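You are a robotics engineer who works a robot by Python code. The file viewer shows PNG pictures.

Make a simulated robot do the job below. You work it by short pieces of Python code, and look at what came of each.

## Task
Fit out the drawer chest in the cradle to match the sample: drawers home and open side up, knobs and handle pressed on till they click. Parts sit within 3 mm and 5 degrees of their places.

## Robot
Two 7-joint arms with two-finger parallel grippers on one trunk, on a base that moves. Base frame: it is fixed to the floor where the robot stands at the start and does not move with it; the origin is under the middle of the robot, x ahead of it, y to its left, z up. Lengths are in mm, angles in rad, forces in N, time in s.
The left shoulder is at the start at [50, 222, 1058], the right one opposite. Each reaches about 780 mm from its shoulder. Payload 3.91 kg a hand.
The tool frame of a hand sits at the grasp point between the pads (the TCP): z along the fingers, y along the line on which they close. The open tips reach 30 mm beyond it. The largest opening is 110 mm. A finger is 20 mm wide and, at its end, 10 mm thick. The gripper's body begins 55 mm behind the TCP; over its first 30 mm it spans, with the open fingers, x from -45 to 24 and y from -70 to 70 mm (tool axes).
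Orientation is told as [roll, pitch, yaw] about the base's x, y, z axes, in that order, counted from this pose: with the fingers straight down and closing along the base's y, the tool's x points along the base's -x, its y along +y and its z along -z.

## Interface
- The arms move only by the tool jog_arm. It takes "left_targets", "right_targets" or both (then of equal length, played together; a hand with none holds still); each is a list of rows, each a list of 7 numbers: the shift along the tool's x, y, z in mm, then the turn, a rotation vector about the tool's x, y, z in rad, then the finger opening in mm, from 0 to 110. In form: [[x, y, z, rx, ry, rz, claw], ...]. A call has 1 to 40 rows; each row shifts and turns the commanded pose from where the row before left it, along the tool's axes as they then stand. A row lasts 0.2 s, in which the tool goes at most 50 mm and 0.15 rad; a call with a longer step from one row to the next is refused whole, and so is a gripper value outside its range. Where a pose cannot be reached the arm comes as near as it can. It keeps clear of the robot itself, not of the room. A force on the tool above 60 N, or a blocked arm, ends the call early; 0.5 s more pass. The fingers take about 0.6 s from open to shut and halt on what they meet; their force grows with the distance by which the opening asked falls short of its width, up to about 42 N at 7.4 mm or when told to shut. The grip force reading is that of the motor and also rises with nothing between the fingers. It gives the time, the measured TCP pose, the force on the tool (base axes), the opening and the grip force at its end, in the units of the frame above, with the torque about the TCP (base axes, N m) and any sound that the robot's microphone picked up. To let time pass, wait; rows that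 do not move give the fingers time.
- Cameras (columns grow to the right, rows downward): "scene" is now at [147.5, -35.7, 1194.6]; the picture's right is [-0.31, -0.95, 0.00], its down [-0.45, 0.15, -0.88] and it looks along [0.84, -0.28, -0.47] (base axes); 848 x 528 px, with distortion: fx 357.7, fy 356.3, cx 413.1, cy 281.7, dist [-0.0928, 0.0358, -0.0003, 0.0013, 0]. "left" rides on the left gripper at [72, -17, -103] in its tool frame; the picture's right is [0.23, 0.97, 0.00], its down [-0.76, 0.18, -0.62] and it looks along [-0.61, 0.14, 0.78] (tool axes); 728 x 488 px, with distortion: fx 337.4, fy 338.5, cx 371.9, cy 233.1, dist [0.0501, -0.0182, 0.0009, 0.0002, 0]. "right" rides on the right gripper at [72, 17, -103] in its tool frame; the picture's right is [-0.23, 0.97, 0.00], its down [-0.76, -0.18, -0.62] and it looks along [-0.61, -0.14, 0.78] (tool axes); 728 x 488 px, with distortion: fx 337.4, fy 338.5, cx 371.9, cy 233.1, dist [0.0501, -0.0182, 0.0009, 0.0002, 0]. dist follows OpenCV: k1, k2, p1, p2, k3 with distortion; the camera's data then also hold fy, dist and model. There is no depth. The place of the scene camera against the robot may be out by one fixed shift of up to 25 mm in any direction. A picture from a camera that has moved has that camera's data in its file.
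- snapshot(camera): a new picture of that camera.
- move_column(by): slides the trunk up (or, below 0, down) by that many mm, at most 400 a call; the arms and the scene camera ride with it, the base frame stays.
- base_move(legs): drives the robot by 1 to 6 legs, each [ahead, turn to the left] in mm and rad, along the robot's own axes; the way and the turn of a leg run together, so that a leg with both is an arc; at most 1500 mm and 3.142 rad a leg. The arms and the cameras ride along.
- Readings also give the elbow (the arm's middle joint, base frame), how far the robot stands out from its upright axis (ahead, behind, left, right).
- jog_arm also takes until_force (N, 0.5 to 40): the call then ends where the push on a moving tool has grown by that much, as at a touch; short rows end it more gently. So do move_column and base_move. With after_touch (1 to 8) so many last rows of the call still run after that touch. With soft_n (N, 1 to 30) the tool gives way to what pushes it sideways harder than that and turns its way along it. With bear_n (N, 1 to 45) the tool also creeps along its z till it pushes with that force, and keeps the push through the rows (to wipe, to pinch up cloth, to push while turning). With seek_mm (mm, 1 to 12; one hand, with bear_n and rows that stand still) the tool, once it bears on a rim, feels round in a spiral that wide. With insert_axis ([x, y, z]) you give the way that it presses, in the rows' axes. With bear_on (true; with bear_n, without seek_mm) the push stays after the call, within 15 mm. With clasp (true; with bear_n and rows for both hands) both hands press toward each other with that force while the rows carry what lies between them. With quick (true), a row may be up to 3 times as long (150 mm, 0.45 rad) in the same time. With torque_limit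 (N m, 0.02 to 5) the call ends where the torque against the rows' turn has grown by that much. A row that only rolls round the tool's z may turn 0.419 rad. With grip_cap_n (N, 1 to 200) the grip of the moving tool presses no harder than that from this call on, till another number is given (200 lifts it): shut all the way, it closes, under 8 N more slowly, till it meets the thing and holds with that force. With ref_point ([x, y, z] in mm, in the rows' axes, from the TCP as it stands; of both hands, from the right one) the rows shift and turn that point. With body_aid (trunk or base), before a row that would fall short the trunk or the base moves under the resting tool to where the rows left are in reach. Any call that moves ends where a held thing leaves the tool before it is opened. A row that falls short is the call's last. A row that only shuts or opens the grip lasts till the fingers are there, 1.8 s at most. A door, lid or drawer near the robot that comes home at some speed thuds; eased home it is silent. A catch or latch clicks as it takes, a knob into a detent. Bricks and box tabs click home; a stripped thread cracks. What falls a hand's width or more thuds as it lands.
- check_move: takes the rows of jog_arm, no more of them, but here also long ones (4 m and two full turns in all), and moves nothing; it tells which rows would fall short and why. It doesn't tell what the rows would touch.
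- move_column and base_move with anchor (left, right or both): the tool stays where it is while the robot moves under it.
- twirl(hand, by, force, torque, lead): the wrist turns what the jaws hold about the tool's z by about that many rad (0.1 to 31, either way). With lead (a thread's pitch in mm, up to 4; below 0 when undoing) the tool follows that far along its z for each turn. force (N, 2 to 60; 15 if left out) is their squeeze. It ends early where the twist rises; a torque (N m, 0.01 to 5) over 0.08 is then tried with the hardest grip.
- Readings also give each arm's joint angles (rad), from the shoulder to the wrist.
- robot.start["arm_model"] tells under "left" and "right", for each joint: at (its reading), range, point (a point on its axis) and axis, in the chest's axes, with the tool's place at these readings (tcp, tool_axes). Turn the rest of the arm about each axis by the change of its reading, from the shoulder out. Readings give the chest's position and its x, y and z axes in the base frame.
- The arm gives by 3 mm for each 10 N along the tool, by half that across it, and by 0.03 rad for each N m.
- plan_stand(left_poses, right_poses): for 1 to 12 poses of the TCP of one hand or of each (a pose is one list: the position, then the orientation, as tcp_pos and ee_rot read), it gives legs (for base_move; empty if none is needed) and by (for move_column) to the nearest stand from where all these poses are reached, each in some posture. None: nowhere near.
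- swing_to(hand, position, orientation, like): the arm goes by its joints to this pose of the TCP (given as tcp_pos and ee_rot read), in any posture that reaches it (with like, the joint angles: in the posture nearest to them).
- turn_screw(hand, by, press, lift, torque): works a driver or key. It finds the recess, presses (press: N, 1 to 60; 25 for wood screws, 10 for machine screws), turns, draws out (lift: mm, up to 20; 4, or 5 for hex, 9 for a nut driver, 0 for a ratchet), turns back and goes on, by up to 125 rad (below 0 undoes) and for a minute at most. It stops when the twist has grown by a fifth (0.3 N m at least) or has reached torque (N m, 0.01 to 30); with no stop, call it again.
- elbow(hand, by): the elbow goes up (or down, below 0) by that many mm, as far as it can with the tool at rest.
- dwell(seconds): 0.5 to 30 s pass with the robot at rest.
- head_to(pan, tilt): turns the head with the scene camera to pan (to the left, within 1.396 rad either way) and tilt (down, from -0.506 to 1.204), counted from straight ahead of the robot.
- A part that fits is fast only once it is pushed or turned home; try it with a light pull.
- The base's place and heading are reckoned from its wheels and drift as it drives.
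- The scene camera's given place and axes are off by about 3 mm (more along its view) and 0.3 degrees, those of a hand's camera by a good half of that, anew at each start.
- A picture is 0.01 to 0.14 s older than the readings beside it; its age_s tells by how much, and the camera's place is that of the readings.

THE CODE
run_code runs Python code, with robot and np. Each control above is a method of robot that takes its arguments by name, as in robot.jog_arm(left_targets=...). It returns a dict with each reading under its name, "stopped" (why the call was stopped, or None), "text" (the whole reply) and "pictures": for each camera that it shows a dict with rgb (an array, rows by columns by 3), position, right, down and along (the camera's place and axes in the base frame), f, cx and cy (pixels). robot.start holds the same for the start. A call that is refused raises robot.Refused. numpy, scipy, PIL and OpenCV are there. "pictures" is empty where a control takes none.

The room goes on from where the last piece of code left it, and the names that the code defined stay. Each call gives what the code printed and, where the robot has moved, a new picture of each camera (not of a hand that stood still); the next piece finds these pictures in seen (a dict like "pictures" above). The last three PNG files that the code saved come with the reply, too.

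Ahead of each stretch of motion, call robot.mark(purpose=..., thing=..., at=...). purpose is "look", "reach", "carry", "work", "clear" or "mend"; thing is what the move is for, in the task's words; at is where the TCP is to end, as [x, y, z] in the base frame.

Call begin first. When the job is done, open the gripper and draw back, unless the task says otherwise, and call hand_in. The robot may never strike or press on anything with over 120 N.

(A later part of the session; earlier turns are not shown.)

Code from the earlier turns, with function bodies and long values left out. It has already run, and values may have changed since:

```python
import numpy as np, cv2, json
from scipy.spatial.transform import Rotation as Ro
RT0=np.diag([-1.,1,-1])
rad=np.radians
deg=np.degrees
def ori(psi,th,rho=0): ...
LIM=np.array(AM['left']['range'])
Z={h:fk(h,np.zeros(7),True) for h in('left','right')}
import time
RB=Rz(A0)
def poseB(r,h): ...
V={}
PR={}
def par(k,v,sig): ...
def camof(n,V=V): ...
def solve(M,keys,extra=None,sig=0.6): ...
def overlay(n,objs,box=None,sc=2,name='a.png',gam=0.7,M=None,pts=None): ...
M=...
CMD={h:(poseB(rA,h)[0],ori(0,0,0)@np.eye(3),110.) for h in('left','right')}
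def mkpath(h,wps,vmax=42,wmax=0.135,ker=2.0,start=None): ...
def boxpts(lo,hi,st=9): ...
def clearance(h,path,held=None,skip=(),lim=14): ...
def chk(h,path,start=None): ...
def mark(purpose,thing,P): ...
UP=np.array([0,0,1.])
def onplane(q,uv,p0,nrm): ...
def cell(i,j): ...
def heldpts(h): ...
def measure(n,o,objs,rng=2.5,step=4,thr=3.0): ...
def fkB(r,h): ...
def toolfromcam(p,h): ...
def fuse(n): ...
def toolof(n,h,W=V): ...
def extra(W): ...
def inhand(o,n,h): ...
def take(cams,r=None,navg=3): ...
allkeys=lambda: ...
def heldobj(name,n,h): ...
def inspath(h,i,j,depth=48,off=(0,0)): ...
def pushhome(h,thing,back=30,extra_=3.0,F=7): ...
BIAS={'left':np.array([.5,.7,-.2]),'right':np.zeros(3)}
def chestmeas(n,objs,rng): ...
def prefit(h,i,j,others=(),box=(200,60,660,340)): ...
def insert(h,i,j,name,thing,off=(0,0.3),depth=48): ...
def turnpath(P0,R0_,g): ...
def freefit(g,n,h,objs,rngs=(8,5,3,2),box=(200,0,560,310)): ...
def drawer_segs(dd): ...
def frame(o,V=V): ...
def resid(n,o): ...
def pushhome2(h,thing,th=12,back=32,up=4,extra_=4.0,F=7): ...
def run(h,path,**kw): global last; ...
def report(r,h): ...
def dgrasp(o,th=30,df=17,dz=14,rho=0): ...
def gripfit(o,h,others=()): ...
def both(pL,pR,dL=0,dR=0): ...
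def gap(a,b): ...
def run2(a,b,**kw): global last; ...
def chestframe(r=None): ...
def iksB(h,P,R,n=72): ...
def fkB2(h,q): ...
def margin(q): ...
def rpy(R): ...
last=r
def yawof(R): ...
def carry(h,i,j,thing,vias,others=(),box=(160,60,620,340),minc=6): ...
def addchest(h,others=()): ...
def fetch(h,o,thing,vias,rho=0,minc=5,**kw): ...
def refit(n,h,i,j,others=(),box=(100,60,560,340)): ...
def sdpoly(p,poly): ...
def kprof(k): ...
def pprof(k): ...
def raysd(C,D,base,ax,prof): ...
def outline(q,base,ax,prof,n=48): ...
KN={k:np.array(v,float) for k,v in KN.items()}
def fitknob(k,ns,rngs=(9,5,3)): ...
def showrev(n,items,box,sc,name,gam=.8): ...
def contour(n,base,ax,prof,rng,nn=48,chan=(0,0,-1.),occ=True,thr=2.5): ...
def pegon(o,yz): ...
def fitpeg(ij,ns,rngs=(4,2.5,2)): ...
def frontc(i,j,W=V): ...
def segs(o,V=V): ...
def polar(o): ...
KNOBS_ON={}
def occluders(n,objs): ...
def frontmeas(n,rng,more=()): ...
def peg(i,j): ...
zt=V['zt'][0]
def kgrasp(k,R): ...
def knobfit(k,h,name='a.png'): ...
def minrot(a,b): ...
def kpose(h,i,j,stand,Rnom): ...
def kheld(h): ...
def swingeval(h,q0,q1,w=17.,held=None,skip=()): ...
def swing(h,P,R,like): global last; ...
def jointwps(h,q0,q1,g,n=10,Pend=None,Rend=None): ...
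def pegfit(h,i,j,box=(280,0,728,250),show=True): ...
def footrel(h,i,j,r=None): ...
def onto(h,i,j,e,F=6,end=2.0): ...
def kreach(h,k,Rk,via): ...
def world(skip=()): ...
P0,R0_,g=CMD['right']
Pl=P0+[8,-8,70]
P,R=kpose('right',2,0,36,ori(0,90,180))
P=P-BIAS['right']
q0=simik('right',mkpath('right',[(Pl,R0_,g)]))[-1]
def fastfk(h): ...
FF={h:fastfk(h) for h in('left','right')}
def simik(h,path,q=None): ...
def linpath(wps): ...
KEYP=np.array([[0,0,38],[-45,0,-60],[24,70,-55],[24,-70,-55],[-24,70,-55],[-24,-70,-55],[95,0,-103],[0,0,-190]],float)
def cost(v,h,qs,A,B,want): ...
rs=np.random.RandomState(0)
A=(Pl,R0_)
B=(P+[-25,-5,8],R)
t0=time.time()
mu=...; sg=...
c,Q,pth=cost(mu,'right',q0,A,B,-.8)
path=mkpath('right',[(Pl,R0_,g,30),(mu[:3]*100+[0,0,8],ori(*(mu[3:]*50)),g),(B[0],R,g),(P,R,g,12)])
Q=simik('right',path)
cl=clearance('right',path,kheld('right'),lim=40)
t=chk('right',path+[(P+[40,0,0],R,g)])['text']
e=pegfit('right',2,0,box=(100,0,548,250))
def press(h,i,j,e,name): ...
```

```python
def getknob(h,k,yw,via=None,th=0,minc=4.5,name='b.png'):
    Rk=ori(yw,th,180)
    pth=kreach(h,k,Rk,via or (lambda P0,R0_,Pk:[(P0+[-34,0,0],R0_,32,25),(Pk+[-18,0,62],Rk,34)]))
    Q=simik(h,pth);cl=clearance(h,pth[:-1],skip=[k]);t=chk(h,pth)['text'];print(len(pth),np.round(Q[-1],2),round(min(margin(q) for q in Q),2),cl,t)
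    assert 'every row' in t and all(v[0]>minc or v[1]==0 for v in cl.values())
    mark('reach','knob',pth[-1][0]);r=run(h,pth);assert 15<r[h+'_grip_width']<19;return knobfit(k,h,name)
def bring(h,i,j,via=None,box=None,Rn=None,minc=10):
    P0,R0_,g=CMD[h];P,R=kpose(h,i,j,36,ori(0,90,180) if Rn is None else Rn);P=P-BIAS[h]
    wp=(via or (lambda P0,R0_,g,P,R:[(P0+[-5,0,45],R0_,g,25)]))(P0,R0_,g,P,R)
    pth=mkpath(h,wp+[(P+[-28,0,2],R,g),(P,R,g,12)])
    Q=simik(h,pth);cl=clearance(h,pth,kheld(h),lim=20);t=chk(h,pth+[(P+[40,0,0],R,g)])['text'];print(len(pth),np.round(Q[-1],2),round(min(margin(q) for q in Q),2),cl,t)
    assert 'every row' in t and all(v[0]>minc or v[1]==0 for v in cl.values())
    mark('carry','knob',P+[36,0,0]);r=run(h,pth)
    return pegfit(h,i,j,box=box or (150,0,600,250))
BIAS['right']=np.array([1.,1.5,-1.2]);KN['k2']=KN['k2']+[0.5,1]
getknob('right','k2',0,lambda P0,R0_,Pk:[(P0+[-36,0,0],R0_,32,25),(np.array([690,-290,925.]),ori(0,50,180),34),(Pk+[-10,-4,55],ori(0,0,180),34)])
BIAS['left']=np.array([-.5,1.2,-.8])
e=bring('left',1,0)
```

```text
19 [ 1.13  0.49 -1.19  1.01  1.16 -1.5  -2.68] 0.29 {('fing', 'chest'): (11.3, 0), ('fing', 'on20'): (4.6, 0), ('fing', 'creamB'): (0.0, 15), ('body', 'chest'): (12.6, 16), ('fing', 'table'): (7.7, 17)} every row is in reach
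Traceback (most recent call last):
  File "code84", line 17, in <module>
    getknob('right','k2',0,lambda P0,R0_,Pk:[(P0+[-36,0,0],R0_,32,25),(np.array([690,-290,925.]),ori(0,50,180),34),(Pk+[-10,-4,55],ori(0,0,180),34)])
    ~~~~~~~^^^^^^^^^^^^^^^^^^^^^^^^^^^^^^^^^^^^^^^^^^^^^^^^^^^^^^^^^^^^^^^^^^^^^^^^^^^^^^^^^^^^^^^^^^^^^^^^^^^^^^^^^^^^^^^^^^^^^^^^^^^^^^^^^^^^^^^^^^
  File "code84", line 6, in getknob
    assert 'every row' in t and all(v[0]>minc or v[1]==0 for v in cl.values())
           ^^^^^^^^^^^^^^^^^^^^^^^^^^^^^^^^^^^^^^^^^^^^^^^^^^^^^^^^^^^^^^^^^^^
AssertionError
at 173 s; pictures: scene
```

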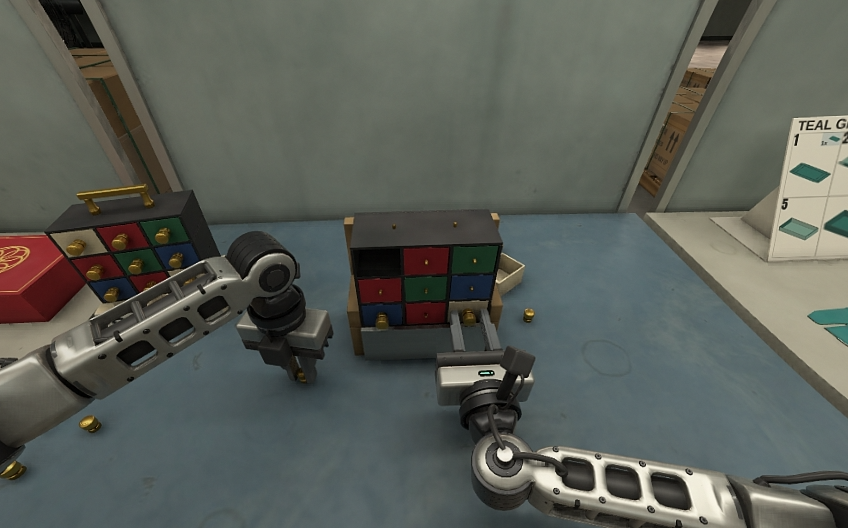

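```python
print(V['creamB'])
for k in list(M):
    if k[1]=='creamB': del M[k]
par('creamB',[893.5,-257.5,rad(125.3)],[20,20,.3])
n,=take(['right'],navg=2);M[(n,'fronts')]=frontmeas(n,4);PR['n_'+n]=(np.zeros(6),np.array([1.,1.2,.8,.0015,.0015,.0015]));solve({(n,'fronts'):M[(n,'fronts')]},['n_'+n])
vs=['R2','S2','S13','R40',n,'R29','R22','L7']
for rng in(4,3,2):
    mm={(v,'creamB'):measure(v,'creamB',['creamB','chest'],rng) for v in vs};solve(mm,['creamB'])
M.update(mm);print(V['creamB'],deg(V['creamB'][2]))
overlay(n,['creamB','chest'],(440,60,620,230),5,name='a.png');overlay('R2',['creamB','chest'],(420,150,510,240),9,name='b.png')
```

```text
[ 804.952 -230.892    2.274]
[ 890.519 -256.472    2.217] 127.00814794687784
at 173 s; pictures: a.png, b.png
```

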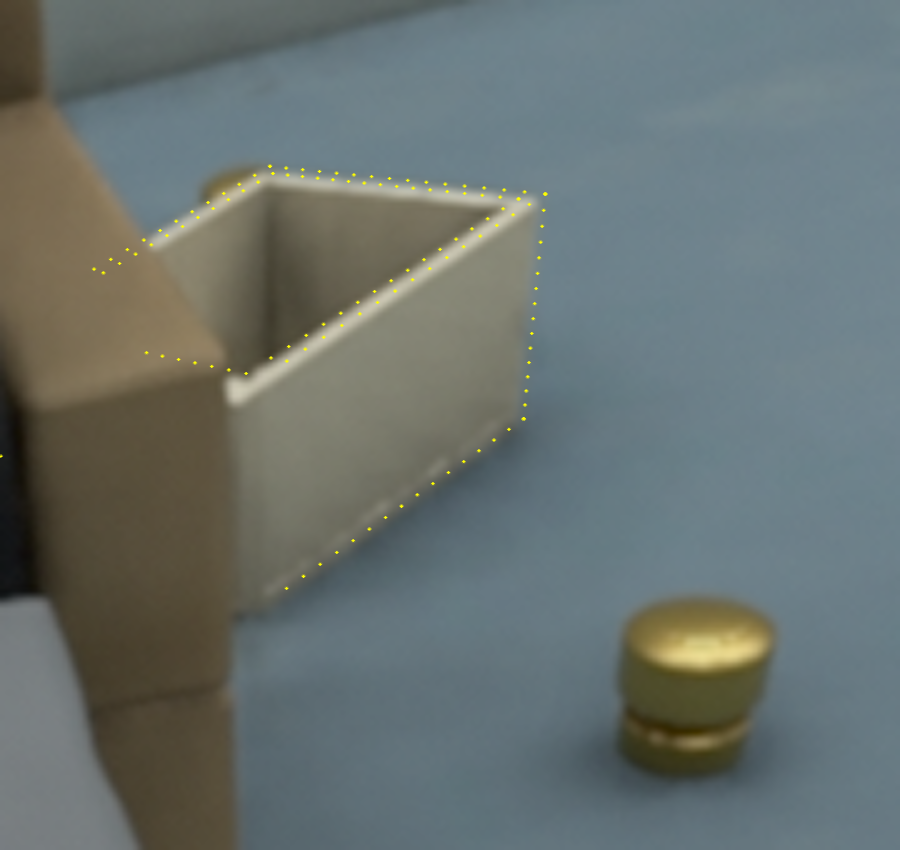

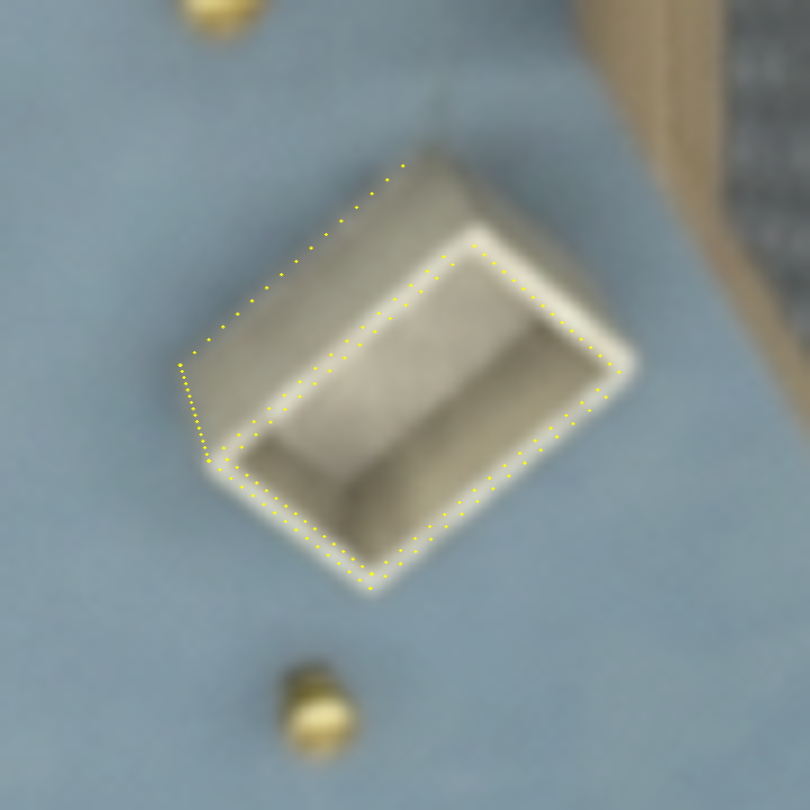

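```python
nk2=getknob('right','k2',0,lambda P0,R0_,Pk:[(P0+[-36,0,0],R0_,32,25),(np.array([690,-290,925.]),ori(0,50,180),34),(Pk+[-10,-4,55],ori(0,0,180),34)])
BIAS['left']=np.array([-.5,1.2,-.8])
e=bring('left',1,0)
```

```text
19 [ 1.13  0.49 -1.19  1.01  1.16 -1.5  -2.68] 0.29 {('fing', 'chest'): (11.3, 0), ('fing', 'on20'): (4.6, 0), ('body', 'chest'): (12.6, 16), ('fing', 'table'): (7.7, 17)} every row is in reach
right t 177.5 P [789.1, -284.1, 858.6] err [0.1, 3.4, -0.3] rot [0.17, -0.17, 0.08] F [0.3, 0.3, -0.1] T [0.03, -0.02, -0.02] w 16.4 33.6 q [1.12, 0.49, -1.18, 1.01, 1.15, -1.49, -2.68] elb [526.0, -396.0, 1074.0]
R42 22 knob foot in hand [ 0.303 -0.106 36.596] axis [ 0.004 -0.003 -1.   ] res 0.10694966246755735
18 [ 0.71  0.14 -1.68  1.67 -0.87 -1.61 -1.47] 0.26 {('fing', 'table'): (13.9, 0), ('held', 'table'): (7.5, 0)} every row is in reach
left t 181.6 P [652.8, -93.3, 919.1] err [-0.8, 2.7, 2.7] rot [-0.21, 0.36, -0.21] F [0.4, -0.1, 0.1] T [0.01, 0.02, -0.01] w 16.5 39.6 q [0.7, 0.15, -1.66, 1.69, -0.88, -1.61, -1.49] elb [466.0, 193.0, 958.0]
L43 265 res 0.2529370124773546 n [ 0.513  0.618 -0.171 -0.     0.     0.   ] sd [0.151 0.244 0.244] 
 foot rel. peg root [-36.192   1.36    3.094] axis [0.194 0.037]
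at 182 s; pictures: scene, right, left, b.png, a.png
```

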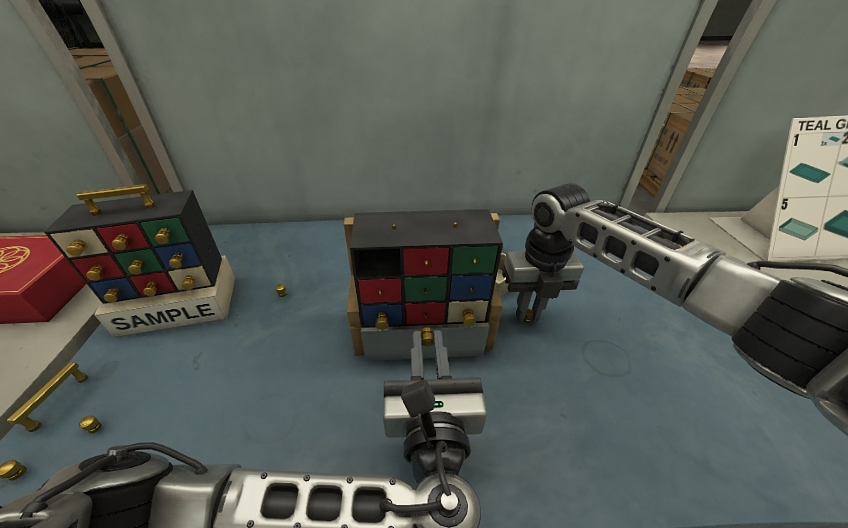

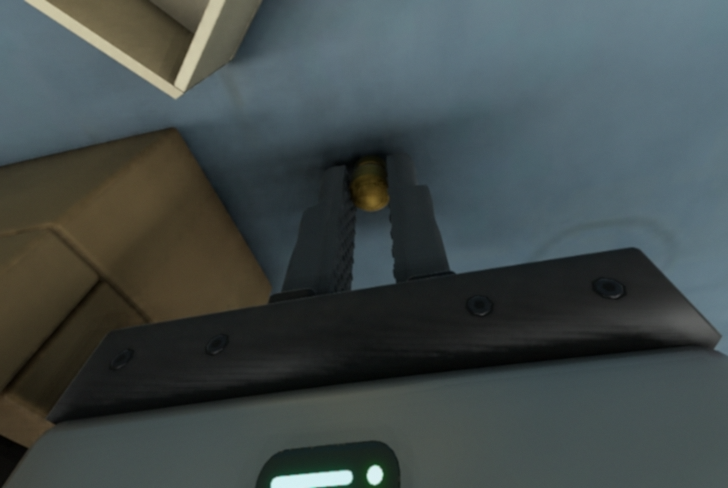

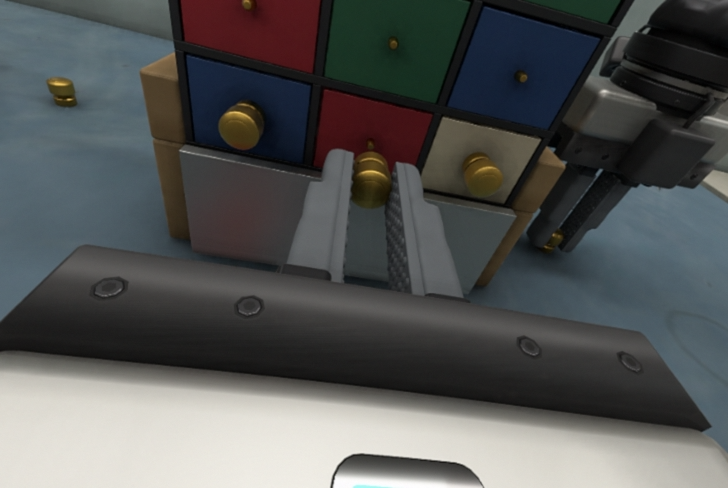

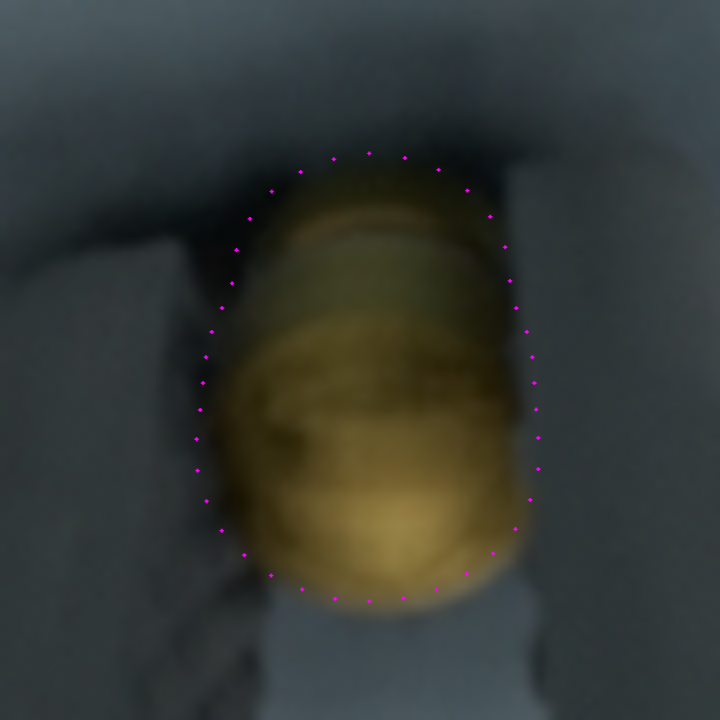

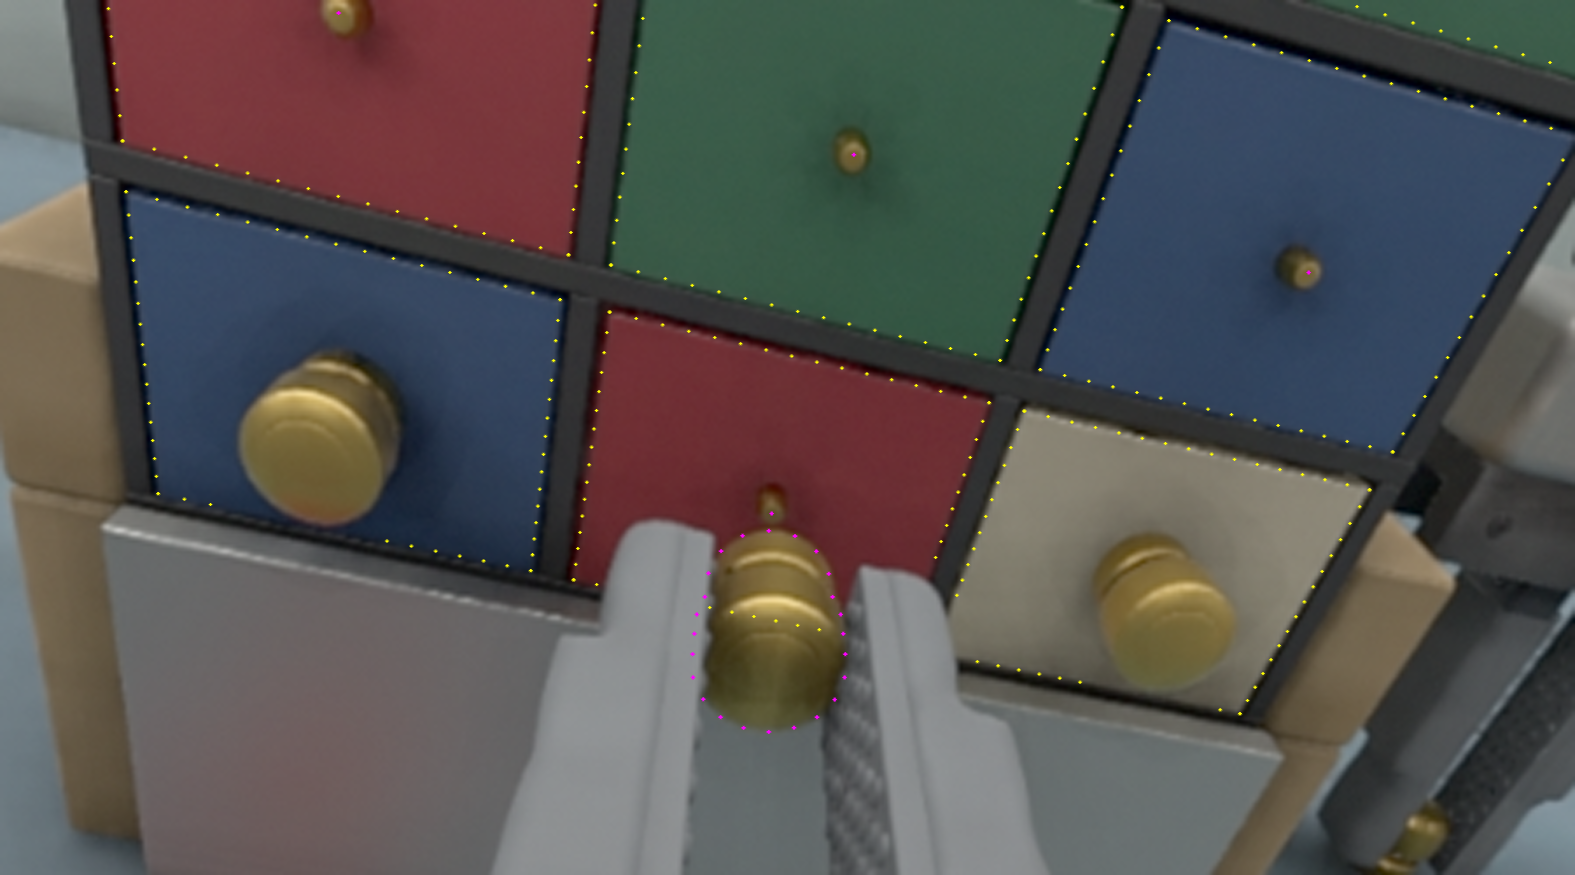

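```python
def closer(h,i,j,e,to=-14):
    P0,R0_,g=CMD[h];Rch=cell(i,j)[1];P1=P0-Rch[:,1]*e[1]-UP*e[2];ax=np.r_[Rch[:2,0],0]
    mark('work','knob',CMD[h][0]+[36,0,0]);run(h,[(P1+ax*(to-e[0])*f,R0_,g) for f in(.3,.7,1)]);return pegfit(h,i,j,box=(200,30,560,250))
def onto(h,i,j,e,F=6,end=2.0):
    P0,R0_,g=CMD[h];ax=-peg(i,j)[1];ax=np.r_[ax[:2],0];ax/=np.linalg.norm(ax);Rch=cell(i,j)[1]
    P1=P0-Rch[:,1]*e[1]-UP*e[2];m=int(np.ceil((-9-e[0])/4.6));ds=list(np.linspace(e[0],-9,m+1)[1:])+list(np.linspace(-7.4,end,7))
    r=run(h,[(P1+ax*(d-e[0]),R0_,g) for d in ds],until_force=F);print('foot',footrel(h,i,j));return r
def press(h,i,j,e,name):
    mark('work','knob',CMD[h][0]+[-e[0],0,0]);r=onto(h,i,j,e,F=14,end=3.5)
    ok='snap' in r['text'] and footrel(h,i,j)[0]>-2.2
    if ok:
        P0,R0_,g=CMD[h];mark('clear','knob',P0+[-34,0,0]);r=run(h,[(P0-[1.5,0,0],R0_,32.)]);KNOBS_ON[(i,j)]=name
    return ok
e=closer('left',1,0,e-[0,0,.4])
if np.abs(e[1:]).max()<1.6: print(press('left',1,0,e*[1,.8,.8],'k3'))
```

```text
left t 182.5 P [675.1, -95.4, 913.7] err [-0.7, 2.1, -0.0] rot [-0.19, 0.43, -0.21] F [0.8, -0.5, -0.8] T [-0.03, 0.02, -0.02] w 16.5 39.8 q [0.71, 0.14, -1.64, 1.62, -0.86, -1.55, -1.46] elb [470.0, 192.0, 962.0]
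L44 249 res 0.2980331089717277 n [ 0.474  0.913  0.299 -0.001  0.     0.   ] sd [0.126 0.205 0.216] 
 foot rel. peg root [-14.537   0.131  -1.189] axis [0.226 0.089]
left t 184.6 P [689.5, -96.0, 912.8] err [-4.3, 1.8, -1.9] rot [-0.15, 0.26, 0.19] F [-7.0, 1.1, -1.1] T [-0.01, 0.02, 0.15] w 16.5 39.5 q [0.73, 0.13, -1.62, 1.58, -0.84, -1.51, -1.45] elb [474.0, 190.0, 968.0]
    heard: snap
foot [ 0.364 -0.786 -2.958]
left t 185.4 P [691.7, -94.8, 914.9] err [-0.6, 2.9, 0.2] rot [-0.14, 0.2, 0.08] F [-0.1, -0.1, 0.4] T [0.02, 0.03, -0.01] w 31.7 0.1 q [0.73, 0.13, -1.62, 1.58, -0.84, -1.51, -1.45] elb [475.0, 190.0, 964.0]
True
at 185 s; pictures: scene, left, a.png
```

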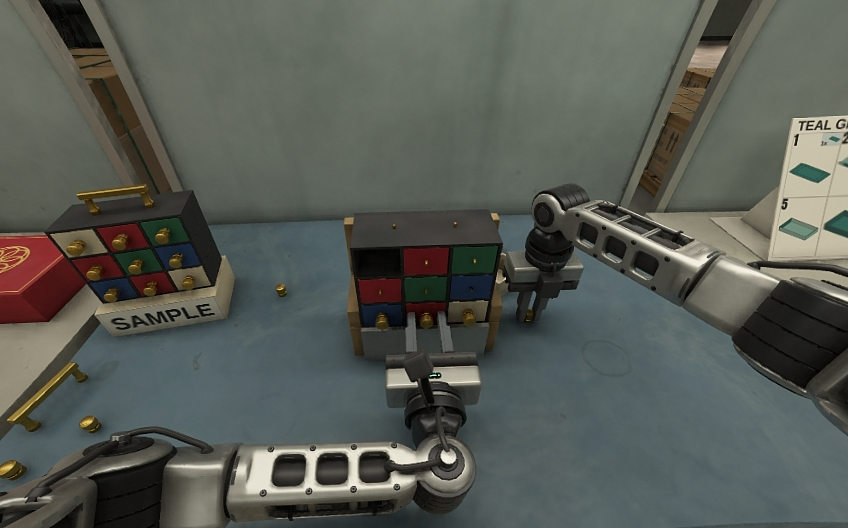

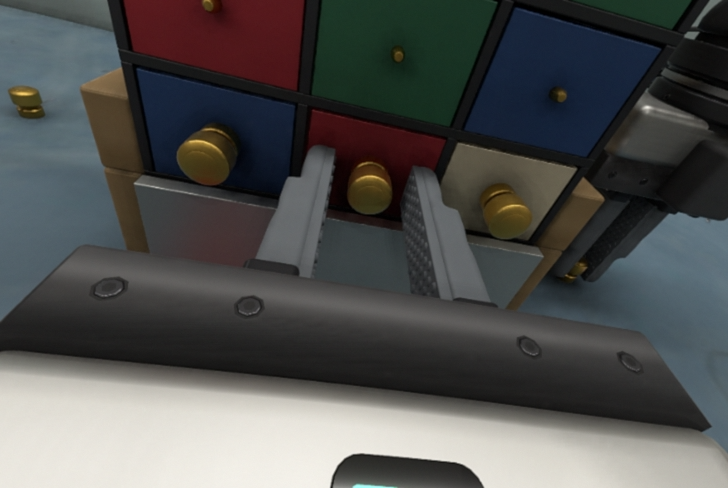

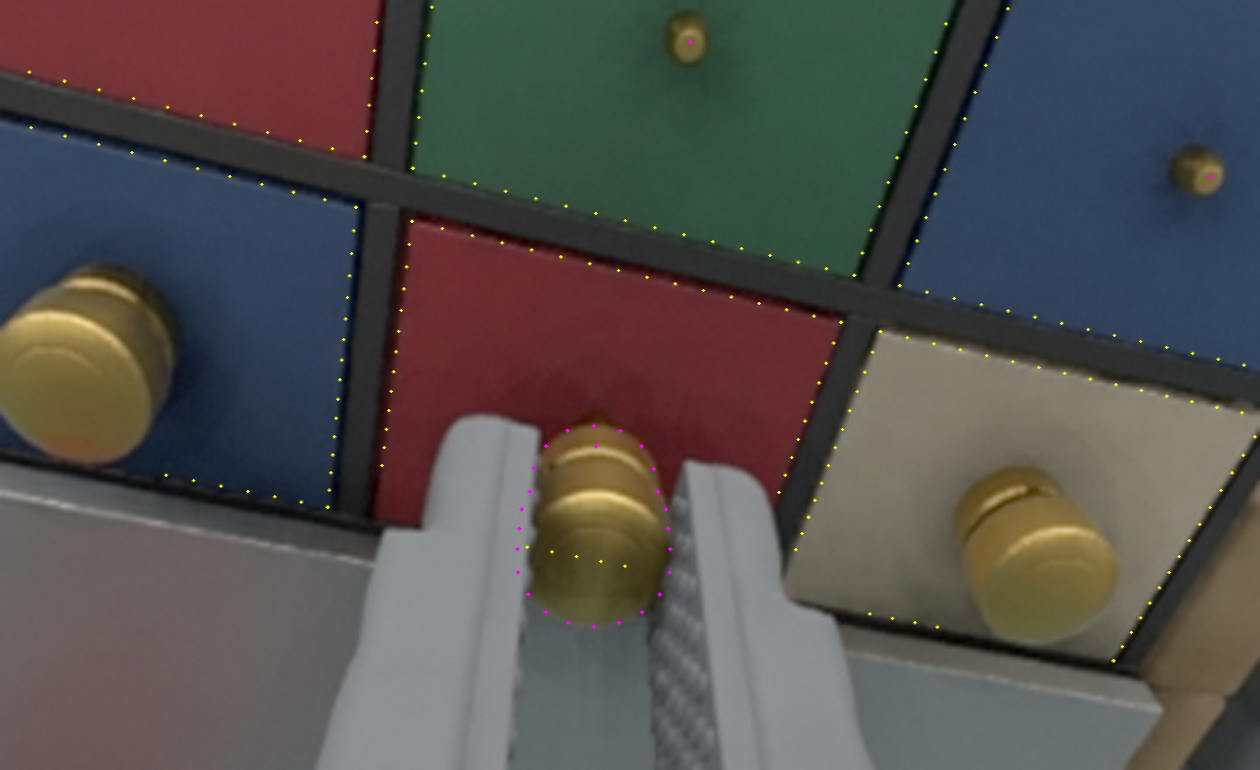

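```python
BIAS['left']=np.array([-.3,2.0,-1.])
nk7=getknob('left','k7',25,lambda P0,R0_,Pk:[(P0+[-34,0,0],R0_,32,25),(np.array([635,150,930.]),ori(10,50,180),34),(Pk+[0,-15,58],ori(25,0,180),34)])
BIAS['right']=np.array([.5,1.5,-.6])
e=bring('right',2,1,lambda P0,R0_,g,P,R:[(P0+[-10,-3,45],R0_,g,25),(np.array([650,-265,950.]),ori(0,55,180),g)],box=(100,20,548,270))
```

```text
21 [ 0.64  1.54 -1.08  1.71  1.48 -1.14 -2.53] 0.12 {('fing', 'chest'): (8.7, 0), ('fing', 'on10'): (4.3, 0), ('fing', 'table'): (7.5, 19)} every row is in reach
left t 190.2 P [560.1, 442.3, 854.5] err [0.3, 1.4, -4.2] rot [-0.09, 0.34, -0.1] F [0.9, -0.7, -0.2] T [0.01, 0.03, 0.0] w 16.6 34.0 q [0.63, 1.53, -1.08, 1.69, 1.48, -1.13, -2.53] elb [300.0, 467.0, 1170.0]
L45 37 knob foot in hand [ 1.639  0.05  33.33 ] axis [-0.005 -0.001 -1.   ] res 0.13200911594787623
18 [ 0.57  0.66 -1.43  2.16 -0.93 -1.44 -1.57] 0.11 {('fing', 'table'): (14.0, 0), ('body', 'chest'): (13.1, 0), ('held', 'table'): (7.4, 0)} every row is in reach
right t 194.3 P [654.2, -155.9, 964.2] err [2.3, 2.3, -0.6] rot [0.19, -0.0, 0.19] F [0.5, -0.3, -0.9] T [0.0, 0.02, -0.01] w 16.4 33.5 q [0.56, 0.65, -1.43, 2.14, -0.93, -1.43, -1.57] elb [409.0, -439.0, 979.0]
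R46 310 res 0.22573206144499453 n [ 0.453  0.923  1.745  0.    -0.001 -0.001] sd [0.222 0.234 0.252] 
 foot rel. peg root [-33.819   1.985   1.003] axis [-0.076 -0.382]
at 194 s; pictures: scene, right, left, b.png, a.png
```

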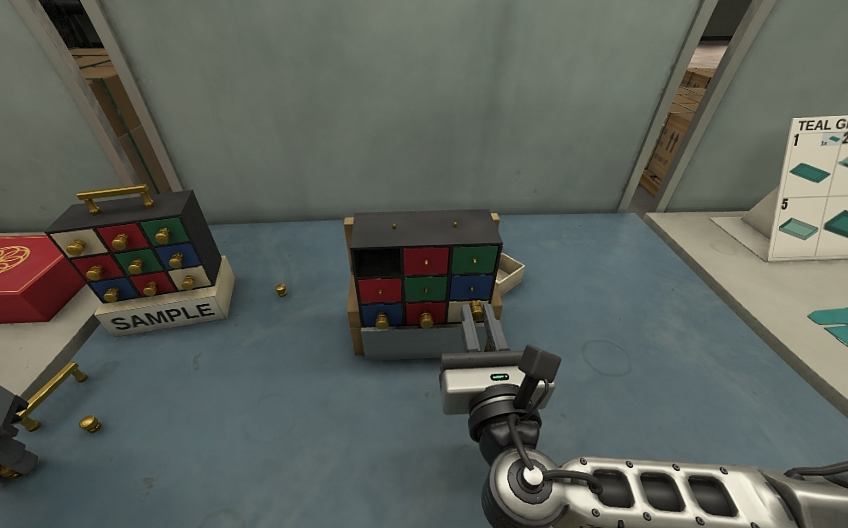

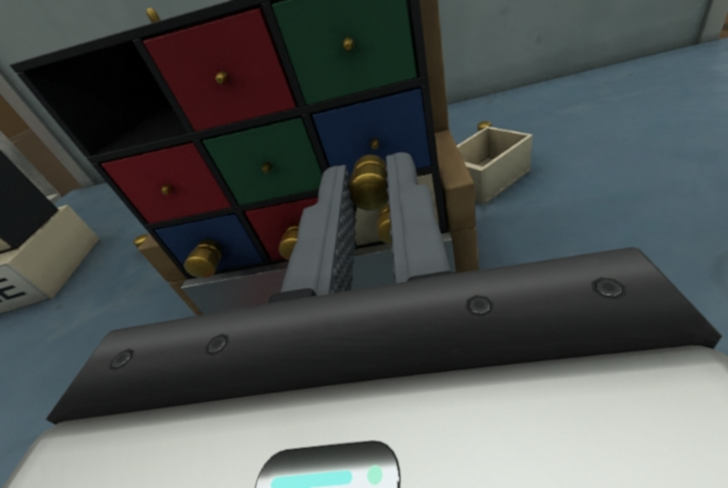

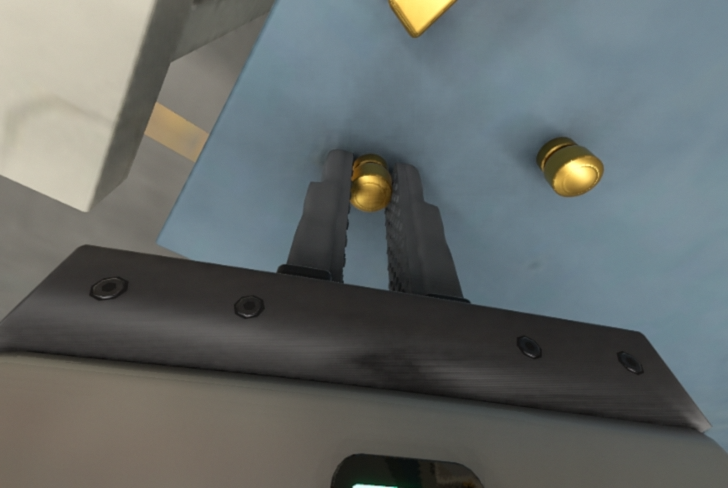

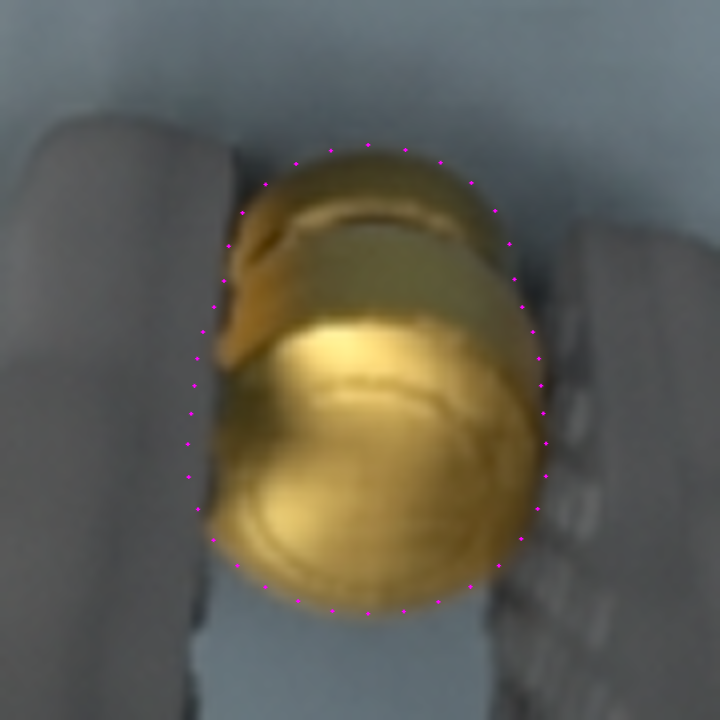

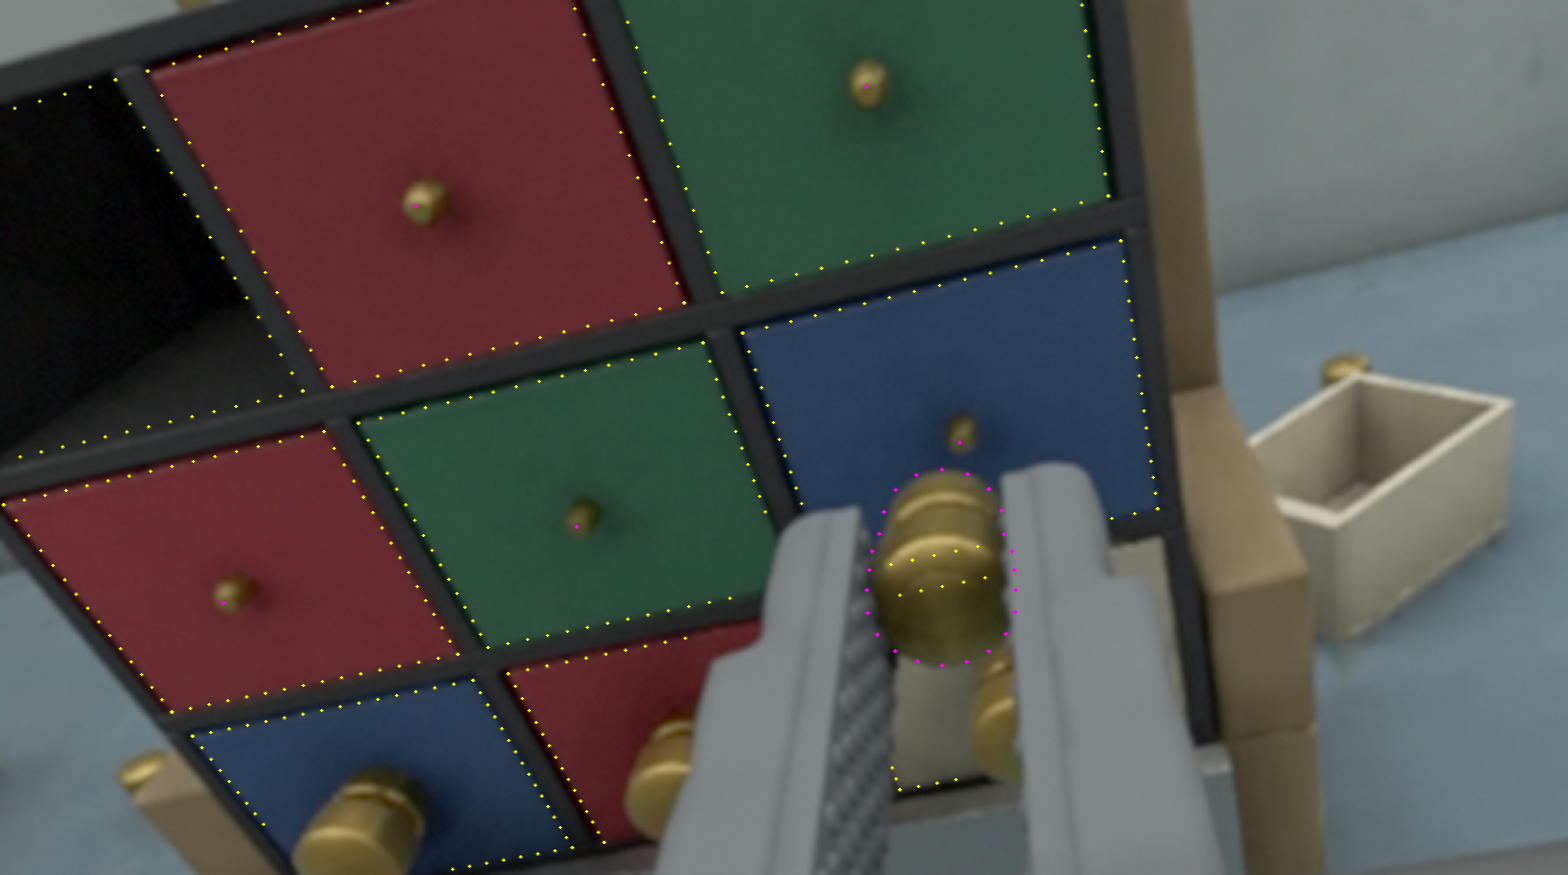

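```python
print(press('right',2,1,np.array([e[0],1.3,.6]),'k2'))
q=camof('L45');Pm,Rm=toolof('L45','left')
for uv in[(85,246),(643,333),(0,330),(708,428)]: print(uv,(onplane(q,np.array(uv,float),Pm-55*Rm[:,2],Rm[:,2])-Pm)@Rm,(onplane(q,np.array(uv,float),Pm+24*Rm[:,0],Rm[:,0])-Pm)@Rm)
for u_ in(900,960,1000,1050,1100,1200):
    print(u_,robot.plan_stand(right_poses=[[*map(float,RB@[u_,-282,858]),*rpy(ori(0,0,180))]])['text'].replace('\n',' '))
```

```text
right t 197.3 P [689.0, -159.2, 962.5] err [-0.3, 0.5, -1.7] rot [0.13, 0.11, 0.25] F [-1.9, 0.0, -0.7] T [-0.02, 0.08, 0.08] w 16.4 32.6 q [0.62, 0.64, -1.4, 2.05, -0.86, -1.36, -1.53] elb [424.0, -438.0, 988.0]
    heard: snap
foot [ 0.528 -2.104 -1.781]
right t 197.9 P [688.6, -158.9, 963.4] err [0.8, 0.9, -0.8] rot [0.21, 0.03, 0.42] F [-0.7, -0.1, -0.4] T [-0.02, -0.02, 0.0] w 32.6 0.0 q [0.62, 0.65, -1.4, 2.06, -0.86, -1.35, -1.53] elb [422.0, -439.0, 989.0]
True
(85, 246) [ 20.826 -55.679 -55.   ] [ 24.    -53.118 -57.948]
(643, 333) [ 20.998  58.595 -55.   ] [ 24.     54.186 -57.798]
(0, 330) [ -9.356 -79.928 -55.   ] [ 24.    -53.051 -74.369]
(708, 428) [-15.656 110.333 -55.   ] [ 24.     53.045 -76.356]
900 legs: [[75.0, 0.0], [0.0, 0.262]] by: -100.0
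960 legs: [[0.0, -1.25], [237.2, 0.0], [0.0, 2.82]] by: -300.0
1000 legs: [[0.0, -1.25], [237.2, 0.0], [0.0, 2.82]] by: -300.0
1050 legs: [[0.0, -1.25], [237.2, 0.0], [0.0, 2.82]] by: -300.0
1100 legs: None by: None
1200 legs: None by: None
at 198 s; pictures: scene, right
```

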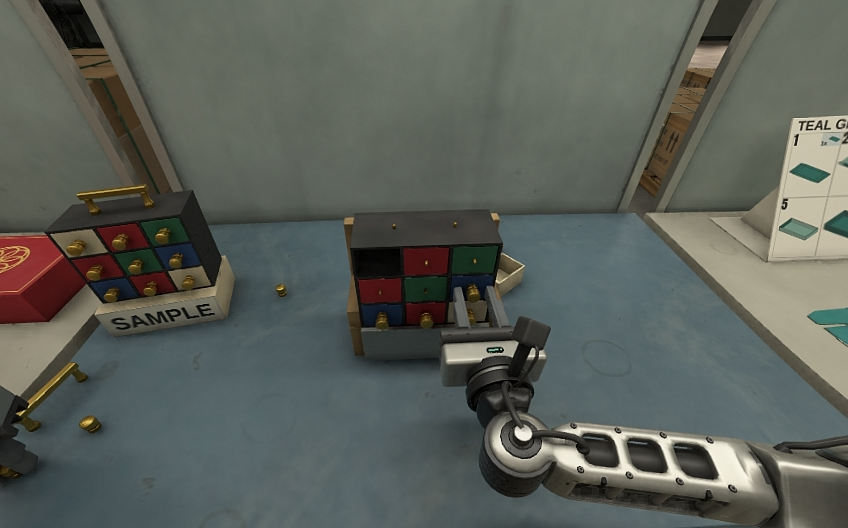

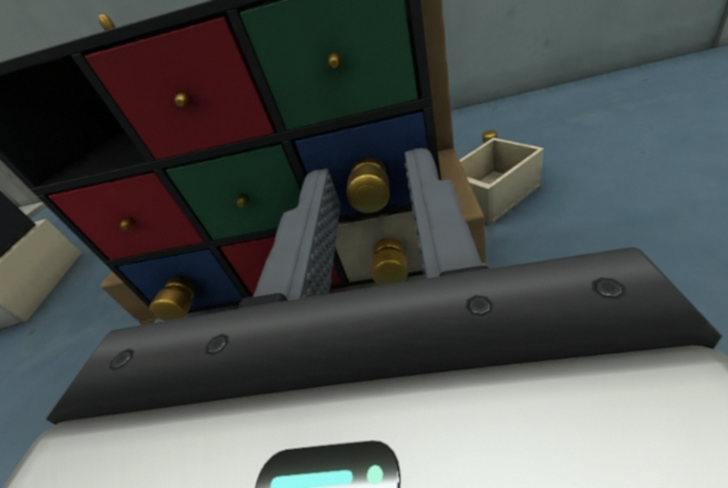

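```python
def handpts(h,w):
    cy=-17 if h=='left' else 17;an=np.linspace(0,2*np.pi,20)
    return dict(fing=np.vstack([boxpts([-10,w/2,5],[10,w/2+10,30],5),boxpts([-10,-w/2-10,5],[10,-w/2,30],5),boxpts([-10,w/2,-55],[10,w/2+17,5]),boxpts([-10,-w/2-17,-55],[10,-w/2,5])]),
      body=np.vstack([boxpts([-26,-57,-115],[25,57,-55]),boxpts([-46,-20,-100],[-26,20,-55])]),wrist=np.array([[48*np.cos(a),48*np.sin(a),z] for a in an for z in range(-235,-85,15)]),
      cam=boxpts([-22,-22,-26],[22,22,2])@np.array([[0.23*(1 if h=='left' else -1),.97,0],[-.76,.18*(1 if h=='left' else -1),-.62],[-.61,.14*(1 if h=='left' else -1),.78]])+[72,cy,-103])
P0,R0_,g=CMD['right'];Pw=np.array([815,-285,945.]);Rw=ori(-53,0,180)
pth=mkpath('right',[(P0+[-36,0,0],R0_,32,25),(np.array([700,-300,960.]),ori(-20,50,180),50),(Pw,Rw,76)])
Q=simik('right',pth);cl=clearance('right',pth,lim=25);t=chk('right',pth)['text'];print(len(pth),np.round(Q[-1],2),cl,t)
assert 'every row' in t and all(v[0]>10 or v[1]<2 for v in cl.values())
mark('clear','knob',Pw);r=run('right',pth)
BIAS['left']=np.array([-.5,2.3,0.])
e=bring('left',1,1,lambda P0,R0_,g,P,R:[(P0+[-4,-4,50],R0_,g,25),(np.array([610,140,960.]),ori(8,55,180),g)],box=(200,20,650,270))
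```

```text
17 [ 1.15  0.35 -0.76  0.93  0.84 -1.8  -1.89] {('fing', 'chest'): (13.4, 0), ('fing', 'on21'): (4.0, 0), ('body', 'chest'): (20.0, 14)} every row is in reach
right t 201.9 P [814.9, -283.2, 944.8] err [-0.1, 1.8, -0.2] rot [0.18, -0.15, 0.14] F [-0.9, -0.2, -0.3] T [-0.01, -0.0, -0.05] w 75.4 0.0 q [1.15, 0.34, -0.76, 0.92, 0.85, -1.79, -1.89] elb [541.0, -359.0, 1087.0]
20 [ 0.74  0.14 -1.6   1.79 -0.83 -1.65 -1.61] -0.01 {('fing', 'table'): (13.8, 0), ('held', 'table'): (10.4, 0)} left hand would fall short: row 10 (row 10: joint 4 at its end (1 is at the shoulder); short by 30.0 mm and 0.105 rad; another posture of the arm reaches the last pose; with body_aid the robot looks for a place from which the rows are in reach)
Traceback (most recent call last):
  File "code90", line 13, in <module>
    e=bring('left',1,1,lambda P0,R0_,g,P,R:[(P0+[-4,-4,50],R0_,g,25),(np.array([610,140,960.]),ori(8,55,180),g)],box=(200,20,650,270))
  File "code84", line 13, in bring
    assert 'every row' in t and all(v[0]>minc or v[1]==0 for v in cl.values())
           ^^^^^^^^^^^^^^^^^^^^^^^^^^^^^^^^^^^^^^^^^^^^^^^^^^^^^^^^^^^^^^^^^^^
AssertionError
at 202 s; pictures: scene, right
```

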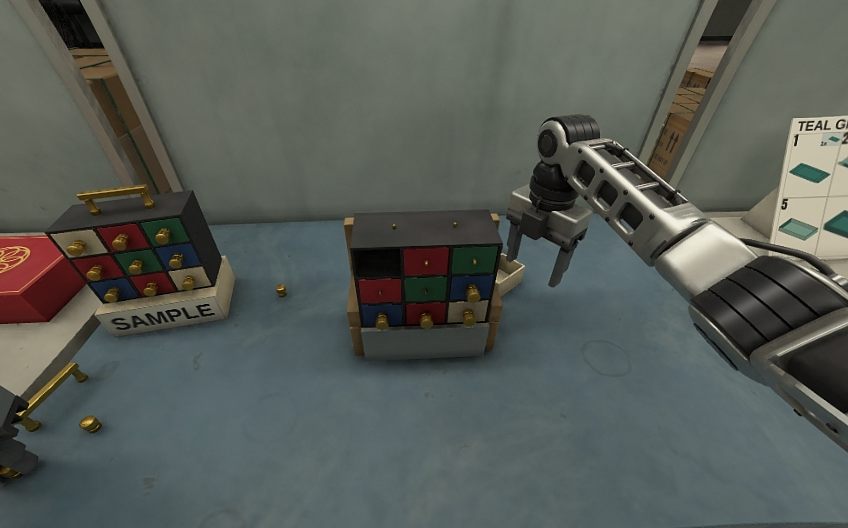

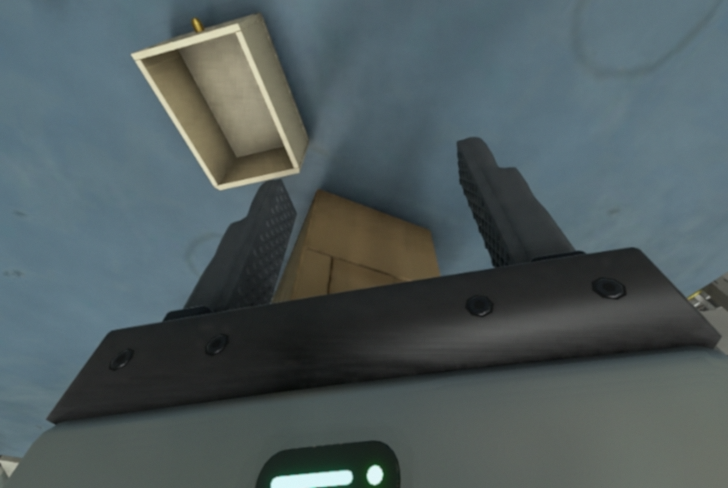

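```python
e=bring('left',1,1,lambda P0,R0_,g,P,R:[(P0+[-2,-4,50],R0_,g,25),(np.array([635,160,935.]),ori(8,38,180),g),(np.array([640,20,950.]),ori(3,62,180),g)],box=(200,20,650,270))
```

```text
21 [ 0.81  0.14 -1.67  1.79 -0.78 -1.7  -1.56] 0.16 {('fing', 'table'): (13.7, 0), ('held', 'table'): (10.4, 0)} every row is in reach
left t 206.5 P [655.8, -93.9, 963.2] err [-0.7, 2.8, 0.1] rot [-0.13, 0.09, -0.01] F [-0.3, 0.2, 0.5] T [0.02, -0.02, -0.04] w 16.6 34.1 q [0.82, 0.14, -1.68, 1.8, -0.76, -1.71, -1.55] elb [491.0, 193.0, 982.0]
L47 294 res 0.19337369573633414 n [ 0.665  1.094  0.032 -0.002  0.     0.001] sd [0.148 0.231 0.221] 
 foot rel. peg root [-35.121   0.884  -0.325] axis [-0.022 -0.213]
at 207 s; pictures: scene, left, a.png
```

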